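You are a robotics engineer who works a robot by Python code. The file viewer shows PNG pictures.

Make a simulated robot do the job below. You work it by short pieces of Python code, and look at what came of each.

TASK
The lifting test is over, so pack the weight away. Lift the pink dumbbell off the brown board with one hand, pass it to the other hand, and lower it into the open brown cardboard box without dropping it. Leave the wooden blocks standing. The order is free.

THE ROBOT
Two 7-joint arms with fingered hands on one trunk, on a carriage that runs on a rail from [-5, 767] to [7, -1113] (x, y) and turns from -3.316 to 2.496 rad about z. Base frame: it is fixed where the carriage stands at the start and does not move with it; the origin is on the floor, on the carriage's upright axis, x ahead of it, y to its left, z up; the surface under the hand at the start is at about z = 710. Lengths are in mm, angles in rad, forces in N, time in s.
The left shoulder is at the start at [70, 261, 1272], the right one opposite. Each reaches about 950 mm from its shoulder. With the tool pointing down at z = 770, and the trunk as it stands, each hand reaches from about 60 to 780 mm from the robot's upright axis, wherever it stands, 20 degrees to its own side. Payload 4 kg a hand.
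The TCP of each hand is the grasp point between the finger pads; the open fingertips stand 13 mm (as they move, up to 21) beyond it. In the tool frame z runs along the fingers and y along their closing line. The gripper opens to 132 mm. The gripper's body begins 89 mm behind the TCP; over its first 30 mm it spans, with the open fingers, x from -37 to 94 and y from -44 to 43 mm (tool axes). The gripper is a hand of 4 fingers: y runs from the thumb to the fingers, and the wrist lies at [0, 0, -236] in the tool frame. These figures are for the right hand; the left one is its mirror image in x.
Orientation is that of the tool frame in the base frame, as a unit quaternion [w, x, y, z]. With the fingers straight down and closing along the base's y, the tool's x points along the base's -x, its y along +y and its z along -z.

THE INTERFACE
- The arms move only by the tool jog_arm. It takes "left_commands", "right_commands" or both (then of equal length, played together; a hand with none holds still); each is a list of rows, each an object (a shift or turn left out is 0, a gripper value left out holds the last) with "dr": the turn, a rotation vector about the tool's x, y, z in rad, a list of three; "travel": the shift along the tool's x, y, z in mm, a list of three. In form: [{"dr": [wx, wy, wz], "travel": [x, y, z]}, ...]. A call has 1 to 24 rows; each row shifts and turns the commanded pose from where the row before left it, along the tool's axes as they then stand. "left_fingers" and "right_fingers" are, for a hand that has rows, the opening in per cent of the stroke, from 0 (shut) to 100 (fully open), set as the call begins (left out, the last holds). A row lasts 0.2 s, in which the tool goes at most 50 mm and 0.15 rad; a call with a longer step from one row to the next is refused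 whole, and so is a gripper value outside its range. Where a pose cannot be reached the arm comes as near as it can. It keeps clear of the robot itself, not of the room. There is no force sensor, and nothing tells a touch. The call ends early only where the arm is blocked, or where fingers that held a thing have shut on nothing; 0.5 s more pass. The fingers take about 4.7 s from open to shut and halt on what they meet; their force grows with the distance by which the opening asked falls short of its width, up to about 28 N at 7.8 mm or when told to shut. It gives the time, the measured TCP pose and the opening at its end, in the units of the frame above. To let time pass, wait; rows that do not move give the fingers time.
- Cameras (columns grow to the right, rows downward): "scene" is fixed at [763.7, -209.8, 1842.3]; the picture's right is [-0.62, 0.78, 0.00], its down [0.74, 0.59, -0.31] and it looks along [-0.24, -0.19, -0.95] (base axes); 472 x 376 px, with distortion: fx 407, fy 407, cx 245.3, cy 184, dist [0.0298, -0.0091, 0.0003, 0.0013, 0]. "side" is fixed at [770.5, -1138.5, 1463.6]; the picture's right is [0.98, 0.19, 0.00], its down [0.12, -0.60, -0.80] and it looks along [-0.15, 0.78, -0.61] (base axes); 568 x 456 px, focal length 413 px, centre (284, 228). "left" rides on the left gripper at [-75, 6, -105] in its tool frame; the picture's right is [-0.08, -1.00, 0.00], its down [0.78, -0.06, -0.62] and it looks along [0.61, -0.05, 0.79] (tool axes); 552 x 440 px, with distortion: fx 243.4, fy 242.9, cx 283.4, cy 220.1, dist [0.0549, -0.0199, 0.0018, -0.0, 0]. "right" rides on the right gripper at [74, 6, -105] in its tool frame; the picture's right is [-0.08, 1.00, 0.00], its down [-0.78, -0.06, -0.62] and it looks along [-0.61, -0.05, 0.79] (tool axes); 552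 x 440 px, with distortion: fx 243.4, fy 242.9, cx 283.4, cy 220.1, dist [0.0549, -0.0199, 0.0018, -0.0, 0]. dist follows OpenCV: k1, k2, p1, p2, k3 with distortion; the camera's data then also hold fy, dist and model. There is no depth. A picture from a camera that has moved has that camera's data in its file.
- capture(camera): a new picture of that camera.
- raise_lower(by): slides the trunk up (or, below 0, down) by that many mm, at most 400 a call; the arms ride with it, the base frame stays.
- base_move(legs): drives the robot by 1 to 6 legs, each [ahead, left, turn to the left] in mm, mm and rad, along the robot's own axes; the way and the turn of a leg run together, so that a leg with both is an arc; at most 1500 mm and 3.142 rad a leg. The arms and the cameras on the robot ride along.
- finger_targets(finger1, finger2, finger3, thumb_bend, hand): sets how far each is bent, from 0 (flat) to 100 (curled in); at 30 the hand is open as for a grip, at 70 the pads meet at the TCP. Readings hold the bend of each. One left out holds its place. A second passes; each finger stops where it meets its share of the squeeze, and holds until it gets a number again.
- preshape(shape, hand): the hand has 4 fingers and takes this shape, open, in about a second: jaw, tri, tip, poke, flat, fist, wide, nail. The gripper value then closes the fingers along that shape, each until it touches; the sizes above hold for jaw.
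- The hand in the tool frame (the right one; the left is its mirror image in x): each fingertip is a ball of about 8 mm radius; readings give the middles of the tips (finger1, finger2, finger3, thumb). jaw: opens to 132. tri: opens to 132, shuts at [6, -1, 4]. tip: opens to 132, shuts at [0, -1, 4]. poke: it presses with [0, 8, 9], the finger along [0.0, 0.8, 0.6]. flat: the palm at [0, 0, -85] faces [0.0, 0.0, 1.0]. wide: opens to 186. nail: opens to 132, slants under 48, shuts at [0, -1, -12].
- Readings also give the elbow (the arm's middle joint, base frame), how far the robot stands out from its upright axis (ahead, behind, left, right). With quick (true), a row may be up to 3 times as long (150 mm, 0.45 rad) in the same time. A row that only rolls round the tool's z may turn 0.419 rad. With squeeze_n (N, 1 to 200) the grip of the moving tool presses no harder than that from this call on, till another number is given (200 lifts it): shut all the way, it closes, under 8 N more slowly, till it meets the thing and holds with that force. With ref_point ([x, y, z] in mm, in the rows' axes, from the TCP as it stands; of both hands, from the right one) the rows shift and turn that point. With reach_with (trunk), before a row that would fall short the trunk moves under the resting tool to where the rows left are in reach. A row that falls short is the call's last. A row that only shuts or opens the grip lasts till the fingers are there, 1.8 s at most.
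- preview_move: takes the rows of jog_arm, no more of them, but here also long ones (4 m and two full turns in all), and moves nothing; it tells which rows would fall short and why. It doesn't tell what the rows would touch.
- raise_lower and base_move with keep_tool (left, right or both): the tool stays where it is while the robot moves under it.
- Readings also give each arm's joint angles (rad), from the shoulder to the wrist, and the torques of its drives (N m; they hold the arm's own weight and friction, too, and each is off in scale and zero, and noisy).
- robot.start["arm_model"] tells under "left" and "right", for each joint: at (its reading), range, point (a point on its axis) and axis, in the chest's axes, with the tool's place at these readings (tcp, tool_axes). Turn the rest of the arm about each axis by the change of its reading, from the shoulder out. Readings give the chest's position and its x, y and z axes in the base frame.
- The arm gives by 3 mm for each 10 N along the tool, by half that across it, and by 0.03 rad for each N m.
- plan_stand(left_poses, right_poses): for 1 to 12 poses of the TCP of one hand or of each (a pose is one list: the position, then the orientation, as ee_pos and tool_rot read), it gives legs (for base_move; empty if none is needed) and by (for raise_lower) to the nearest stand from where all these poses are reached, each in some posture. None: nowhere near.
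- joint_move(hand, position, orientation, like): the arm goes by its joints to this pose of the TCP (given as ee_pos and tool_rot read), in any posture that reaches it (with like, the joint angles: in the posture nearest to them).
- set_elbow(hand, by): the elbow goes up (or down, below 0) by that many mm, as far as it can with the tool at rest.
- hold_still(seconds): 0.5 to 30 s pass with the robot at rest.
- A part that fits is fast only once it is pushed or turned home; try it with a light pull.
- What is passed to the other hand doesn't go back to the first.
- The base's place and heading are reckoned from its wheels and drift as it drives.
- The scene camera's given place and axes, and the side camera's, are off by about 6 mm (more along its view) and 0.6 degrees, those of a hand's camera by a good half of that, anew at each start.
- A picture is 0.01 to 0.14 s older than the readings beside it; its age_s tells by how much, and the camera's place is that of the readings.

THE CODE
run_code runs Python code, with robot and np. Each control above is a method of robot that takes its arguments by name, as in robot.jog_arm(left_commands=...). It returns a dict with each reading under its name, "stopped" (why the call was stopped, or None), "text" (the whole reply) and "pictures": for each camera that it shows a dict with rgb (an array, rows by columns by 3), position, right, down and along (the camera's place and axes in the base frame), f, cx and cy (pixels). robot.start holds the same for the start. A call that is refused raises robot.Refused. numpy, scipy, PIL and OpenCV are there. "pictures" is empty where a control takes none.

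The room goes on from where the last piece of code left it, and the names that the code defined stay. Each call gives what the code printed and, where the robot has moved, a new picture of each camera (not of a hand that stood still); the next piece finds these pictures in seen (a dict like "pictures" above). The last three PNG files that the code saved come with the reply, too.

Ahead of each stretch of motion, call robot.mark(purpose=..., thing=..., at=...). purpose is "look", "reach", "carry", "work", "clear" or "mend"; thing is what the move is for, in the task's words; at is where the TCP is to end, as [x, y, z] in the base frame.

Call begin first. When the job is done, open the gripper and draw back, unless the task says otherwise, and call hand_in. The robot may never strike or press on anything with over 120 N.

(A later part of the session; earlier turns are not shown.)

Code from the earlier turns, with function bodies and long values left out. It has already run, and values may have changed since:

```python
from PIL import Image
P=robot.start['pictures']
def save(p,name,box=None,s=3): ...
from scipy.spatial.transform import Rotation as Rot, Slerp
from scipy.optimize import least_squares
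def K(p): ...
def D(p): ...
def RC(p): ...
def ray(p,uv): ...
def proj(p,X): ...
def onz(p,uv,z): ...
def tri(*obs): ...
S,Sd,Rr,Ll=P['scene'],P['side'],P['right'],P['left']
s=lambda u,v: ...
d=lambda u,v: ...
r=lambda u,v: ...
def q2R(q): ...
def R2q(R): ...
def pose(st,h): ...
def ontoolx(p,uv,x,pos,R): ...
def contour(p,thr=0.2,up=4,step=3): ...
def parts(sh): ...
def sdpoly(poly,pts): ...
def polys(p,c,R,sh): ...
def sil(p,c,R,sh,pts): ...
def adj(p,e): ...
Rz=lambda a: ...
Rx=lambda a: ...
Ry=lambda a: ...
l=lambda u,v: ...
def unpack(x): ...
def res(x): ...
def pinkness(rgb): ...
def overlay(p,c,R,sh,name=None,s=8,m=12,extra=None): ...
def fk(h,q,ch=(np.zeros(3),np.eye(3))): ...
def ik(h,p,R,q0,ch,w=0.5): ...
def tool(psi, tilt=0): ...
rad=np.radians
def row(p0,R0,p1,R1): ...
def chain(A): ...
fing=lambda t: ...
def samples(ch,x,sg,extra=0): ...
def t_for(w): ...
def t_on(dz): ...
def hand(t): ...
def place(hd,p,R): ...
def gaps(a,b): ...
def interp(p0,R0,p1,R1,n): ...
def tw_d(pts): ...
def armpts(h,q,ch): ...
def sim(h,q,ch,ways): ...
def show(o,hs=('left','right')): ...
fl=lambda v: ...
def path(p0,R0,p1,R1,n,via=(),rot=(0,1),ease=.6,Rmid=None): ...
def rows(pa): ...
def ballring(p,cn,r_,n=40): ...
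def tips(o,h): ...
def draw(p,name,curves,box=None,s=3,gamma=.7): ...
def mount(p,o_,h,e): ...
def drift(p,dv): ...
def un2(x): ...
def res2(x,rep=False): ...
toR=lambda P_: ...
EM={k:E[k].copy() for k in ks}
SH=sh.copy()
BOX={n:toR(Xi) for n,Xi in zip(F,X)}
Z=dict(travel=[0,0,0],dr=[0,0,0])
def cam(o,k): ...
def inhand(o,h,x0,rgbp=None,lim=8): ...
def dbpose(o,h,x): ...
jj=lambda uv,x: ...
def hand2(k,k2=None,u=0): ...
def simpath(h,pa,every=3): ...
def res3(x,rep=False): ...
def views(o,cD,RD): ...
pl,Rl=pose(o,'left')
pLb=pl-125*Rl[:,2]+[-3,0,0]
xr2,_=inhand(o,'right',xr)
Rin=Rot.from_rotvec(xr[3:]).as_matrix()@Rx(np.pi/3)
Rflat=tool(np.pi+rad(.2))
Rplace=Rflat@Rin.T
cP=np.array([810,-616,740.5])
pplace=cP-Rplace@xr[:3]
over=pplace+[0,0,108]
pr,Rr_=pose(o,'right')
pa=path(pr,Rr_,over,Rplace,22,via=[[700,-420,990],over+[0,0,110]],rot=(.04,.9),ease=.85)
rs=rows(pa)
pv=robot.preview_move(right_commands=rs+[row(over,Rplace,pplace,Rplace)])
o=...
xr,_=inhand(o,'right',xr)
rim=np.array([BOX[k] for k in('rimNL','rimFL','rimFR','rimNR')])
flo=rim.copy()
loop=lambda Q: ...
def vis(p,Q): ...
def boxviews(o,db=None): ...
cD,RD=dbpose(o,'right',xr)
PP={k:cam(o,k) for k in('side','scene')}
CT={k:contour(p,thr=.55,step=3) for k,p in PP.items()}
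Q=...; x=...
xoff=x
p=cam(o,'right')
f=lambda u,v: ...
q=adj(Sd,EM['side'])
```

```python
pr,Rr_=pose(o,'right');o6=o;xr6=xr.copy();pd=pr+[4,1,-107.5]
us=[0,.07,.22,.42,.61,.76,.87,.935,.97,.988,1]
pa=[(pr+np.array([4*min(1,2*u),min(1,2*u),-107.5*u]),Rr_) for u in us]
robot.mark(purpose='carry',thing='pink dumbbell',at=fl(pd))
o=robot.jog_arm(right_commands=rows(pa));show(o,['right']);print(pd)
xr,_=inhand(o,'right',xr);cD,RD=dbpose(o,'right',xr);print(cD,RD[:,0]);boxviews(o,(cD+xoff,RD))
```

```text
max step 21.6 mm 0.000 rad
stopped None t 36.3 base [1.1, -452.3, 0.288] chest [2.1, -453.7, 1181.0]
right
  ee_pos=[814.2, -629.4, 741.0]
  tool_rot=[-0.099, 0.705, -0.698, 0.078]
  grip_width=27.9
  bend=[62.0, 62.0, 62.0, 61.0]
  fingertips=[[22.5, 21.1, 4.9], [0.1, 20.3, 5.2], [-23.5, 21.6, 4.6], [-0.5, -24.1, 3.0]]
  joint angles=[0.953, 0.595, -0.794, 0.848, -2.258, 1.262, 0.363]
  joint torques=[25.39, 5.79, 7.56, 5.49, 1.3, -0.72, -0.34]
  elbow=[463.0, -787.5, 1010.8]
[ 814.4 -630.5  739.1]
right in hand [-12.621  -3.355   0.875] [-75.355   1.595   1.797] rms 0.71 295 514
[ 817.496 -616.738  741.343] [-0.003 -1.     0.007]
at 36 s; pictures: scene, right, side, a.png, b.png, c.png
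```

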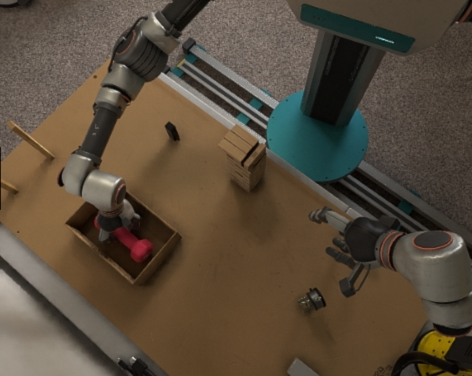

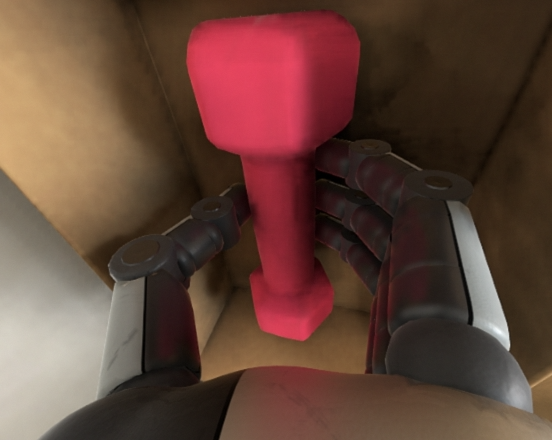

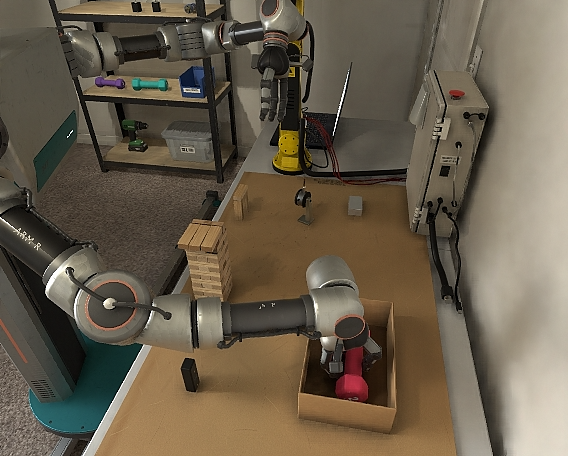

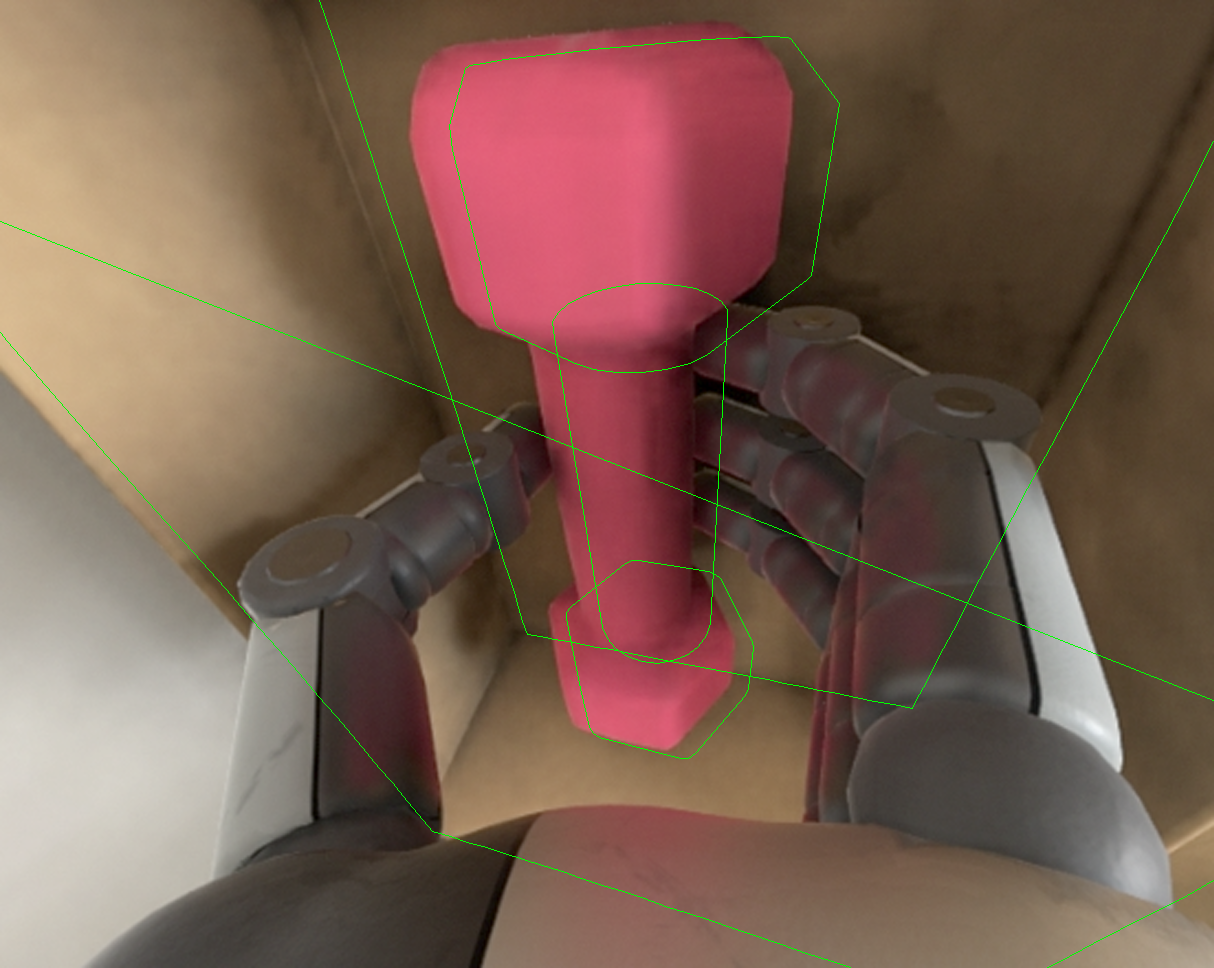

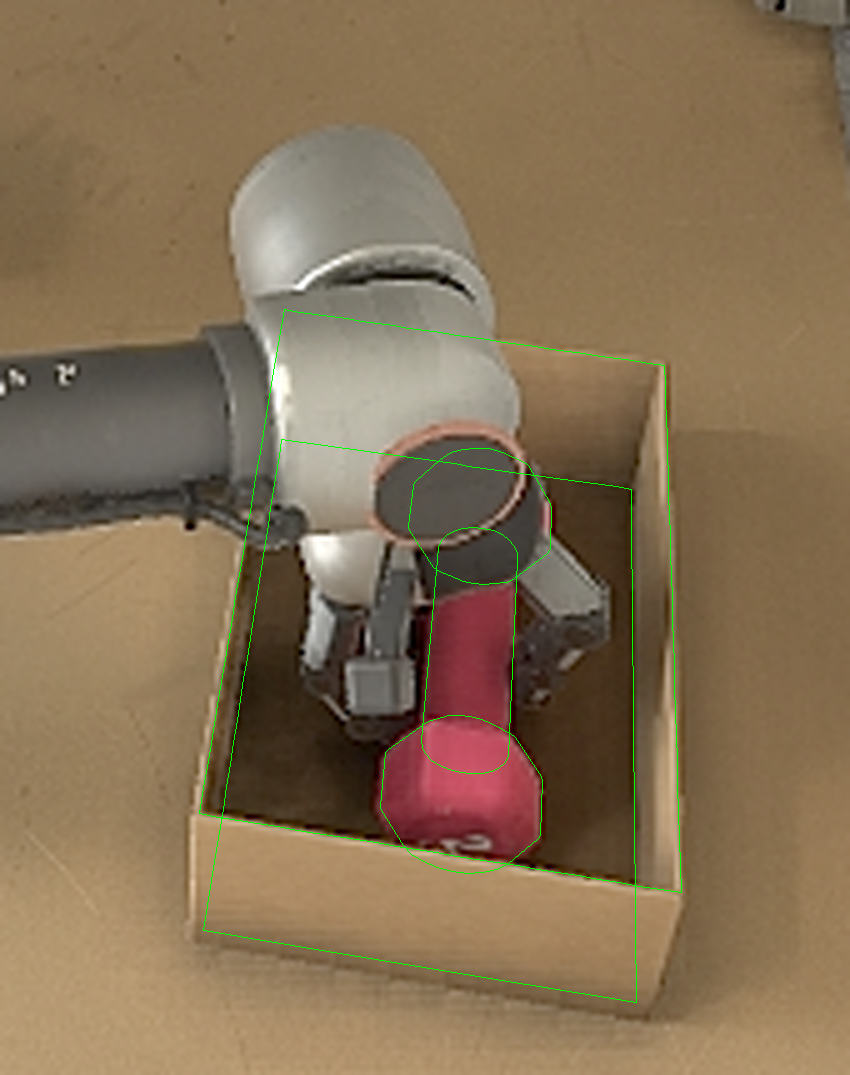

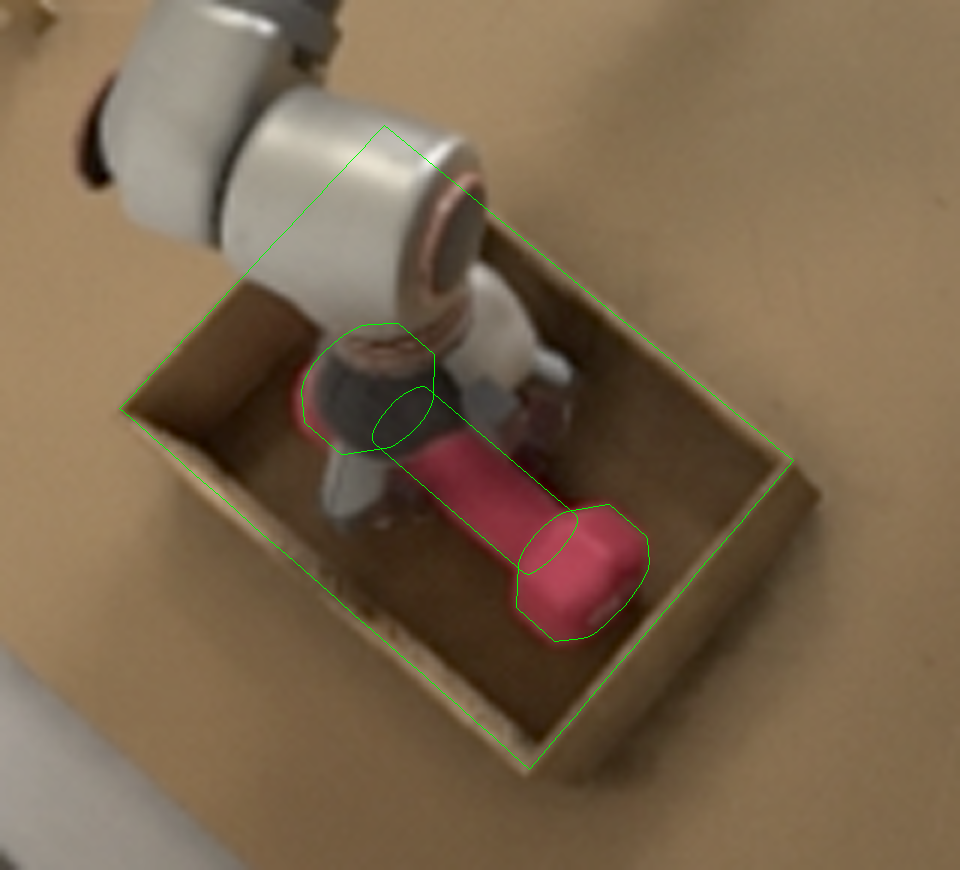

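```python
pr,Rr_=pose(o,'right');t1=o['right_joint torques'][0]
o=robot.jog_arm(right_commands=[row(pr,Rr_,pr+[0,0,-2],Rr_)]);show(o,['right'])
xr,_=inhand(o,'right',xr);print(dbpose(o,'right',xr)[0])
if o['right_joint torques'][0]<t1-1.5:
    pr,Rr_=pose(o,'right');pu=pr+[-25,0,200]
    robot.mark(purpose='clear',thing='pink dumbbell',at=fl(pu))
    o=robot.jog_arm(right_commands=[Z],right_fingers=40);show(o,['right'])
    xr,_=inhand(o,'right',xr);print(dbpose(o,'right',xr)[0])
```

```text
stopped None t 36.9 base [1.1, -452.3, 0.288] chest [3.3, -454.3, 1182.5]
right
  ee_pos=[813.7, -629.2, 740.7]
  tool_rot=[-0.099, 0.705, -0.698, 0.078]
  grip_width=27.9
  bend=[62.0, 62.0, 62.0, 61.0]
  fingertips=[[22.5, 21.1, 4.9], [0.1, 20.3, 5.2], [-23.5, 21.6, 4.6], [-0.5, -24.1, 3.0]]
  joint angles=[0.951, 0.597, -0.794, 0.85, -2.258, 1.258, 0.363]
  joint torques=[22.11, 6.06, 6.25, 5.31, 1.28, -0.36, -0.27]
  elbow=[458.6, -787.0, 1012.7]
right in hand [-11.151  -4.723   1.414] [-74.633   1.657   1.863] rms 0.67 293 525
[ 818.475 -617.983  740.819]
stopped None t 39.0 base [1.1, -452.3, 0.288] chest [2.8, -455.2, 1181.7]
right
  ee_pos=[813.3, -630.7, 738.8]
  tool_rot=[-0.1, 0.705, -0.697, 0.077]
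  grip_width=51.6
  bend=[54.0, 54.0, 54.0, 54.0]
  fingertips=[[23.3, 34.1, 5.3], [-0.4, 33.3, 4.5], [-22.9, 33.8, 5.0], [-0.1, -36.4, 3.8]]
  joint angles=[0.951, 0.593, -0.794, 0.84, -2.255, 1.257, 0.356]
  joint torques=[20.27, 6.54, 5.82, 3.77, 0.72, -0.36, -0.3]
  elbow=[461.0, -789.7, 1012.7]
right in hand [-12.835  -4.218  -1.37 ] [-74.029   1.686   1.824] rms 0.77 307 473
[ 816.849 -617.888  741.572]
at 39 s; pictures: scene, right, side
```

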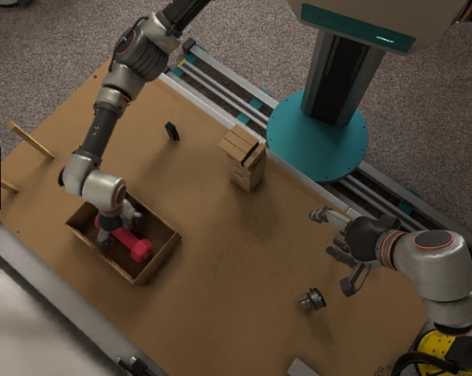

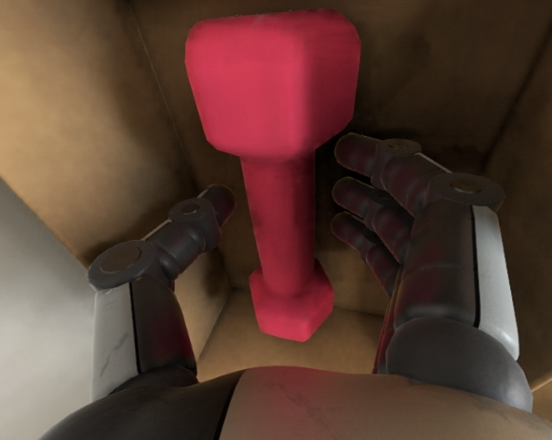

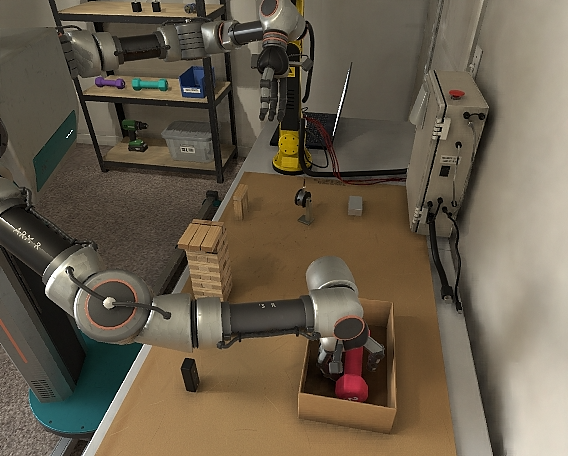

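```python
pr,Rr_=pose(o,'right');pu=pr+[-25,0,200]
robot.mark(purpose='clear',thing='pink dumbbell',at=fl(pu))
o=robot.jog_arm(right_commands=rows(path(pr,Rr_,pu,Rr_,9,via=[pr+[2,0,70],pr+[2,0,140]],ease=.8)));show(o)
A={k:robot.capture(camera=k)['pictures'][k] for k in('scene','side')}
for k,nm in(('scene','a.png'),('side','b.png')):
    im=Image.fromarray(np.hstack([P[k]['rgb'],A[k]['rgb']]));im.resize((int(im.width*1.6),int(im.height*1.6)),Image.BICUBIC).save(nm)
im=Image.fromarray(np.hstack([P['scene']['rgb'][105:325,150:390],A['scene']['rgb'][105:325,150:390]]));im.resize((im.width*3,im.height*3),Image.BICUBIC).save('c.png')
```

```text
max step 32.8 mm 0.000 rad
stopped None t 41.3 base [1.1, -452.3, 0.288] chest [2.7, -455.3, 1181.8]
left
  ee_pos=[550.4, -197.6, 1084.6]
  tool_rot=[0.004, -0.002, 0.951, -0.31]
  grip_width=58.3
  bend=[52.0, 52.0, 52.0, 53.0]
  fingertips=[[-22.7, 36.9, 5.5], [-0.1, 37.2, 5.5], [22.8, 37.0, 4.8], [-0.7, -37.5, 3.0]]
  joint angles=[1.513, 0.56, -1.281, 1.239, -1.127, 1.539, -1.14]
  joint torques=[22.56, 1.43, 7.32, 1.42, 1.06, -0.55, -0.05]
  elbow=[265.0, 74.1, 1171.9]
right
  ee_pos=[789.8, -629.4, 940.4]
  tool_rot=[-0.1, 0.705, -0.697, 0.077]
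  grip_width=51.6
  bend=[54.0, 54.0, 54.0, 54.0]
  fingertips=[[23.3, 34.1, 5.3], [-0.4, 33.3, 4.5], [-22.9, 33.8, 5.0], [-0.1, -36.4, 3.8]]
  joint angles=[1.143, 0.731, -0.752, 1.189, -2.18, 1.667, 0.496]
  joint torques=[20.12, 4.58, 7.27, 2.6, 0.72, -0.35, -0.35]
  elbow=[475.6, -830.1, 1083.4]
at 41 s; pictures: scene, right, side, a.png, b.png, c.png
```

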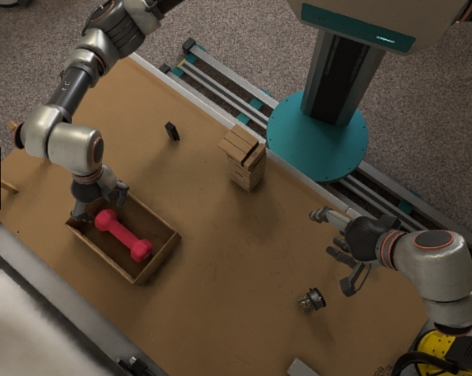

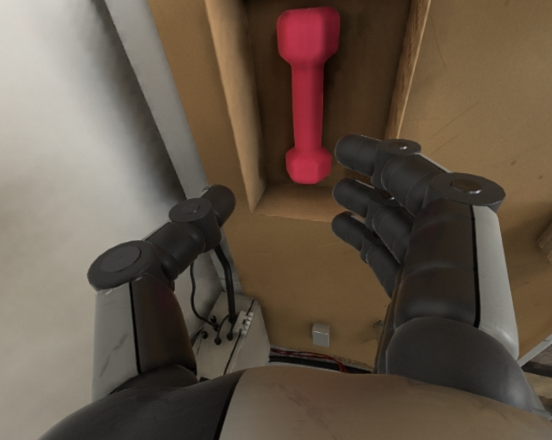

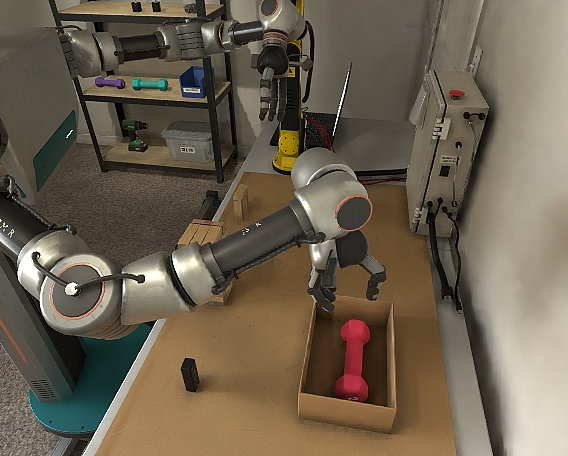

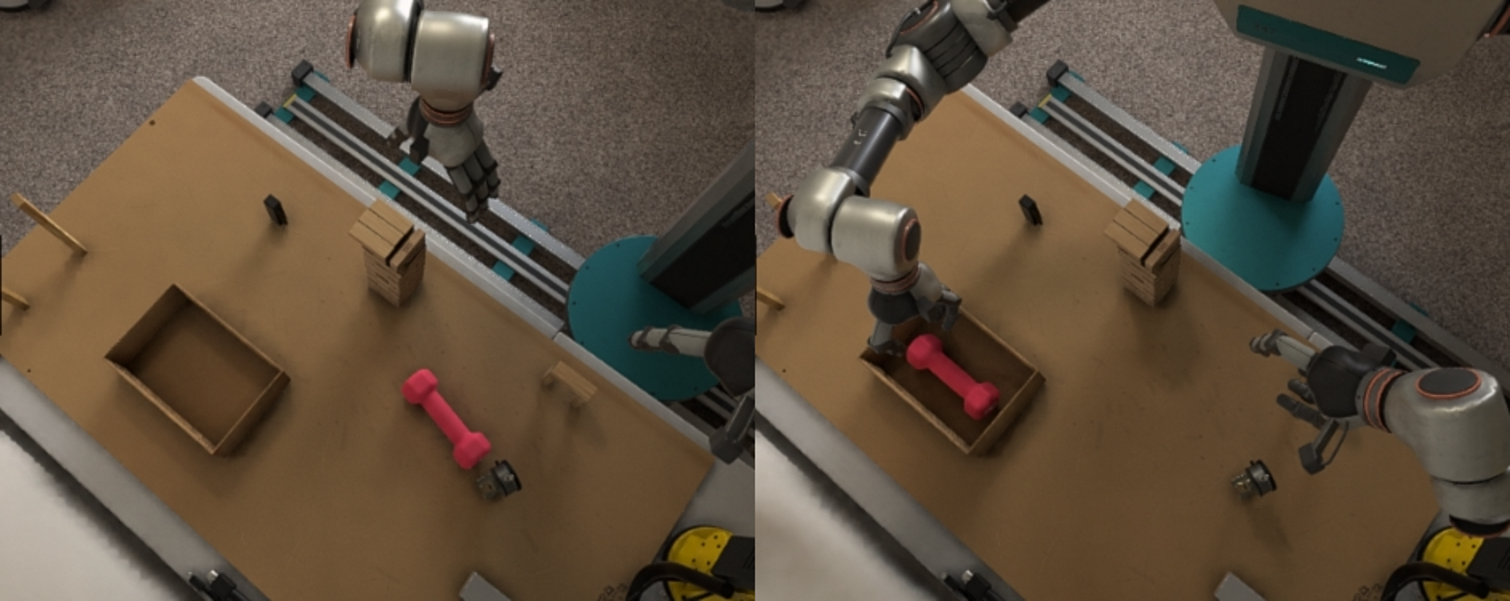

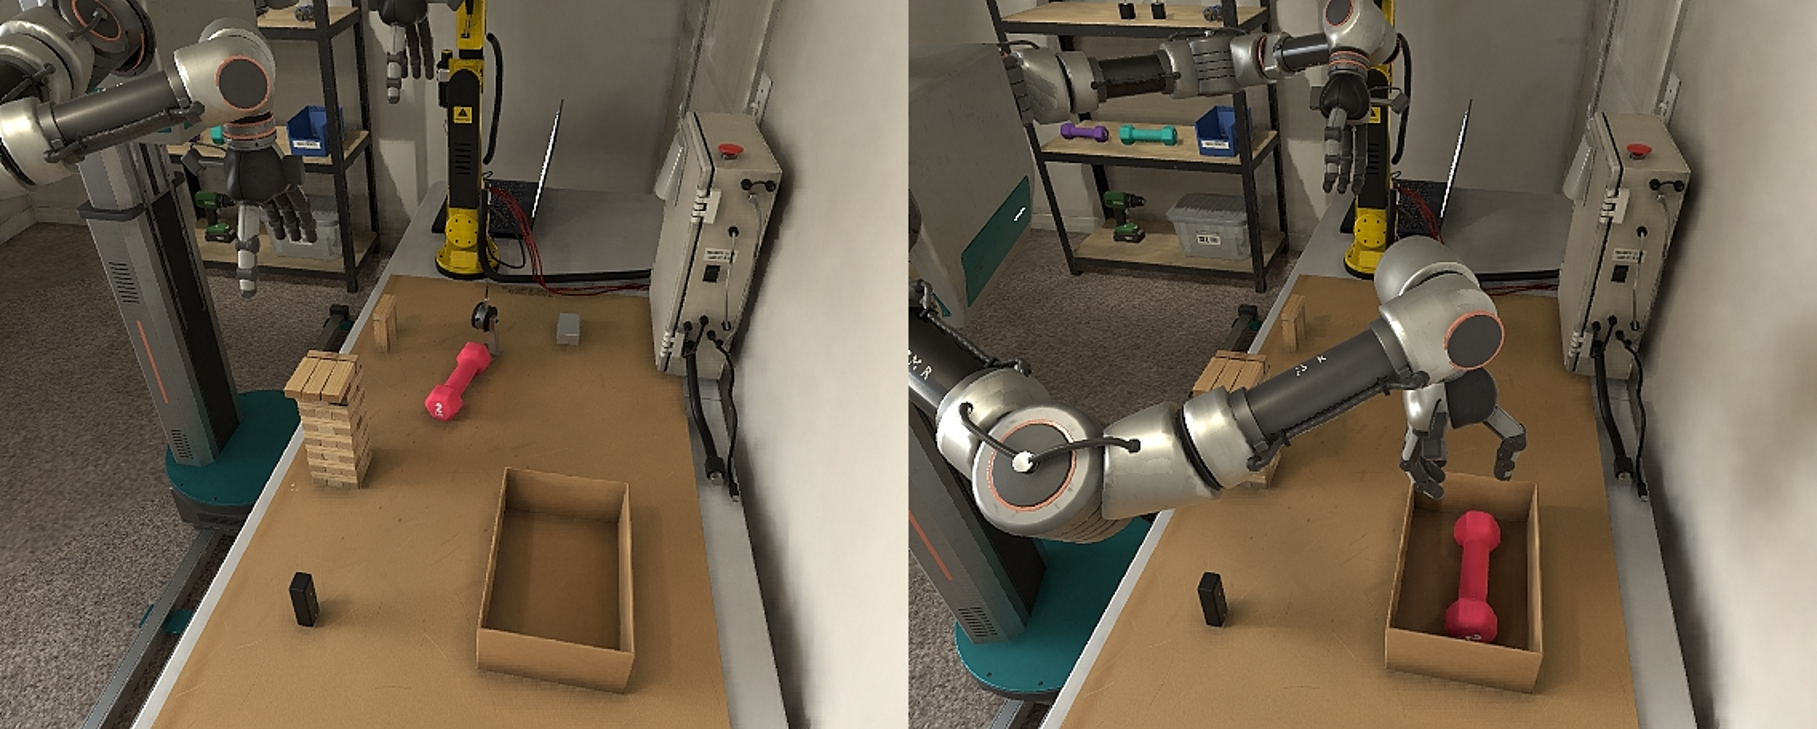

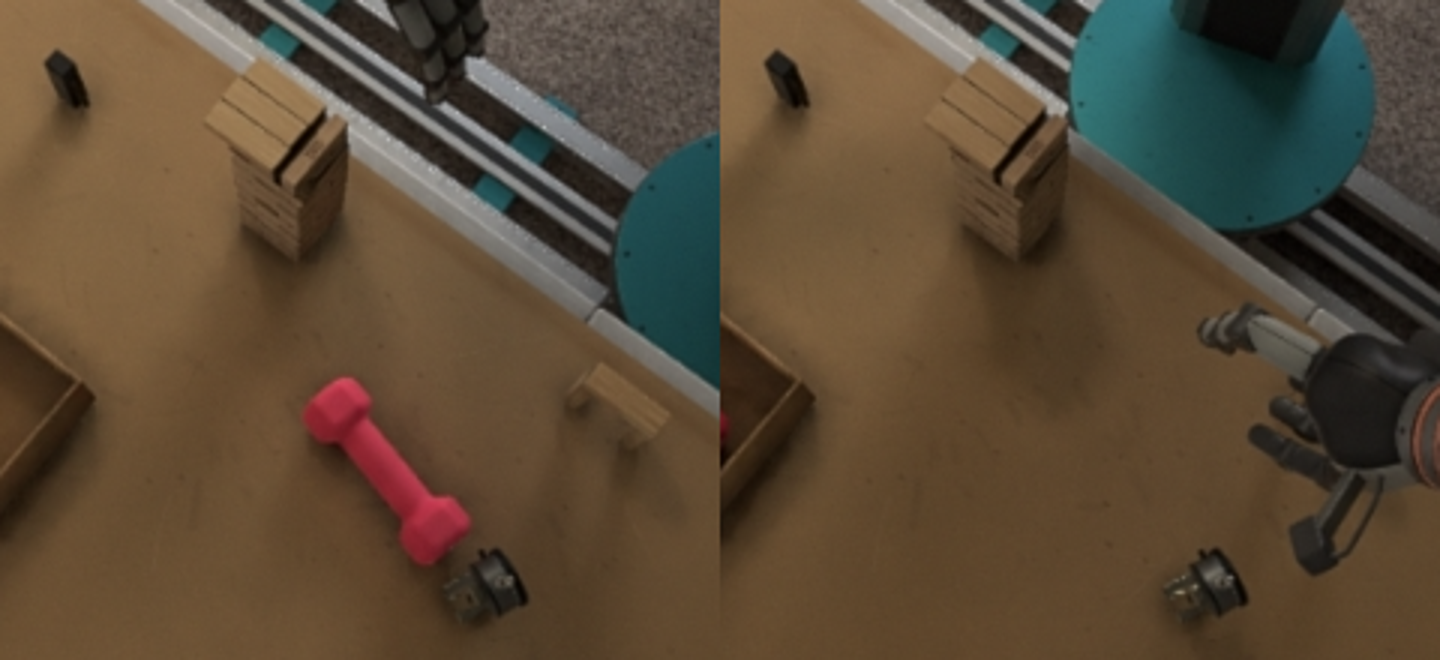

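Request:
hand_in()

```text
Handed in.
```

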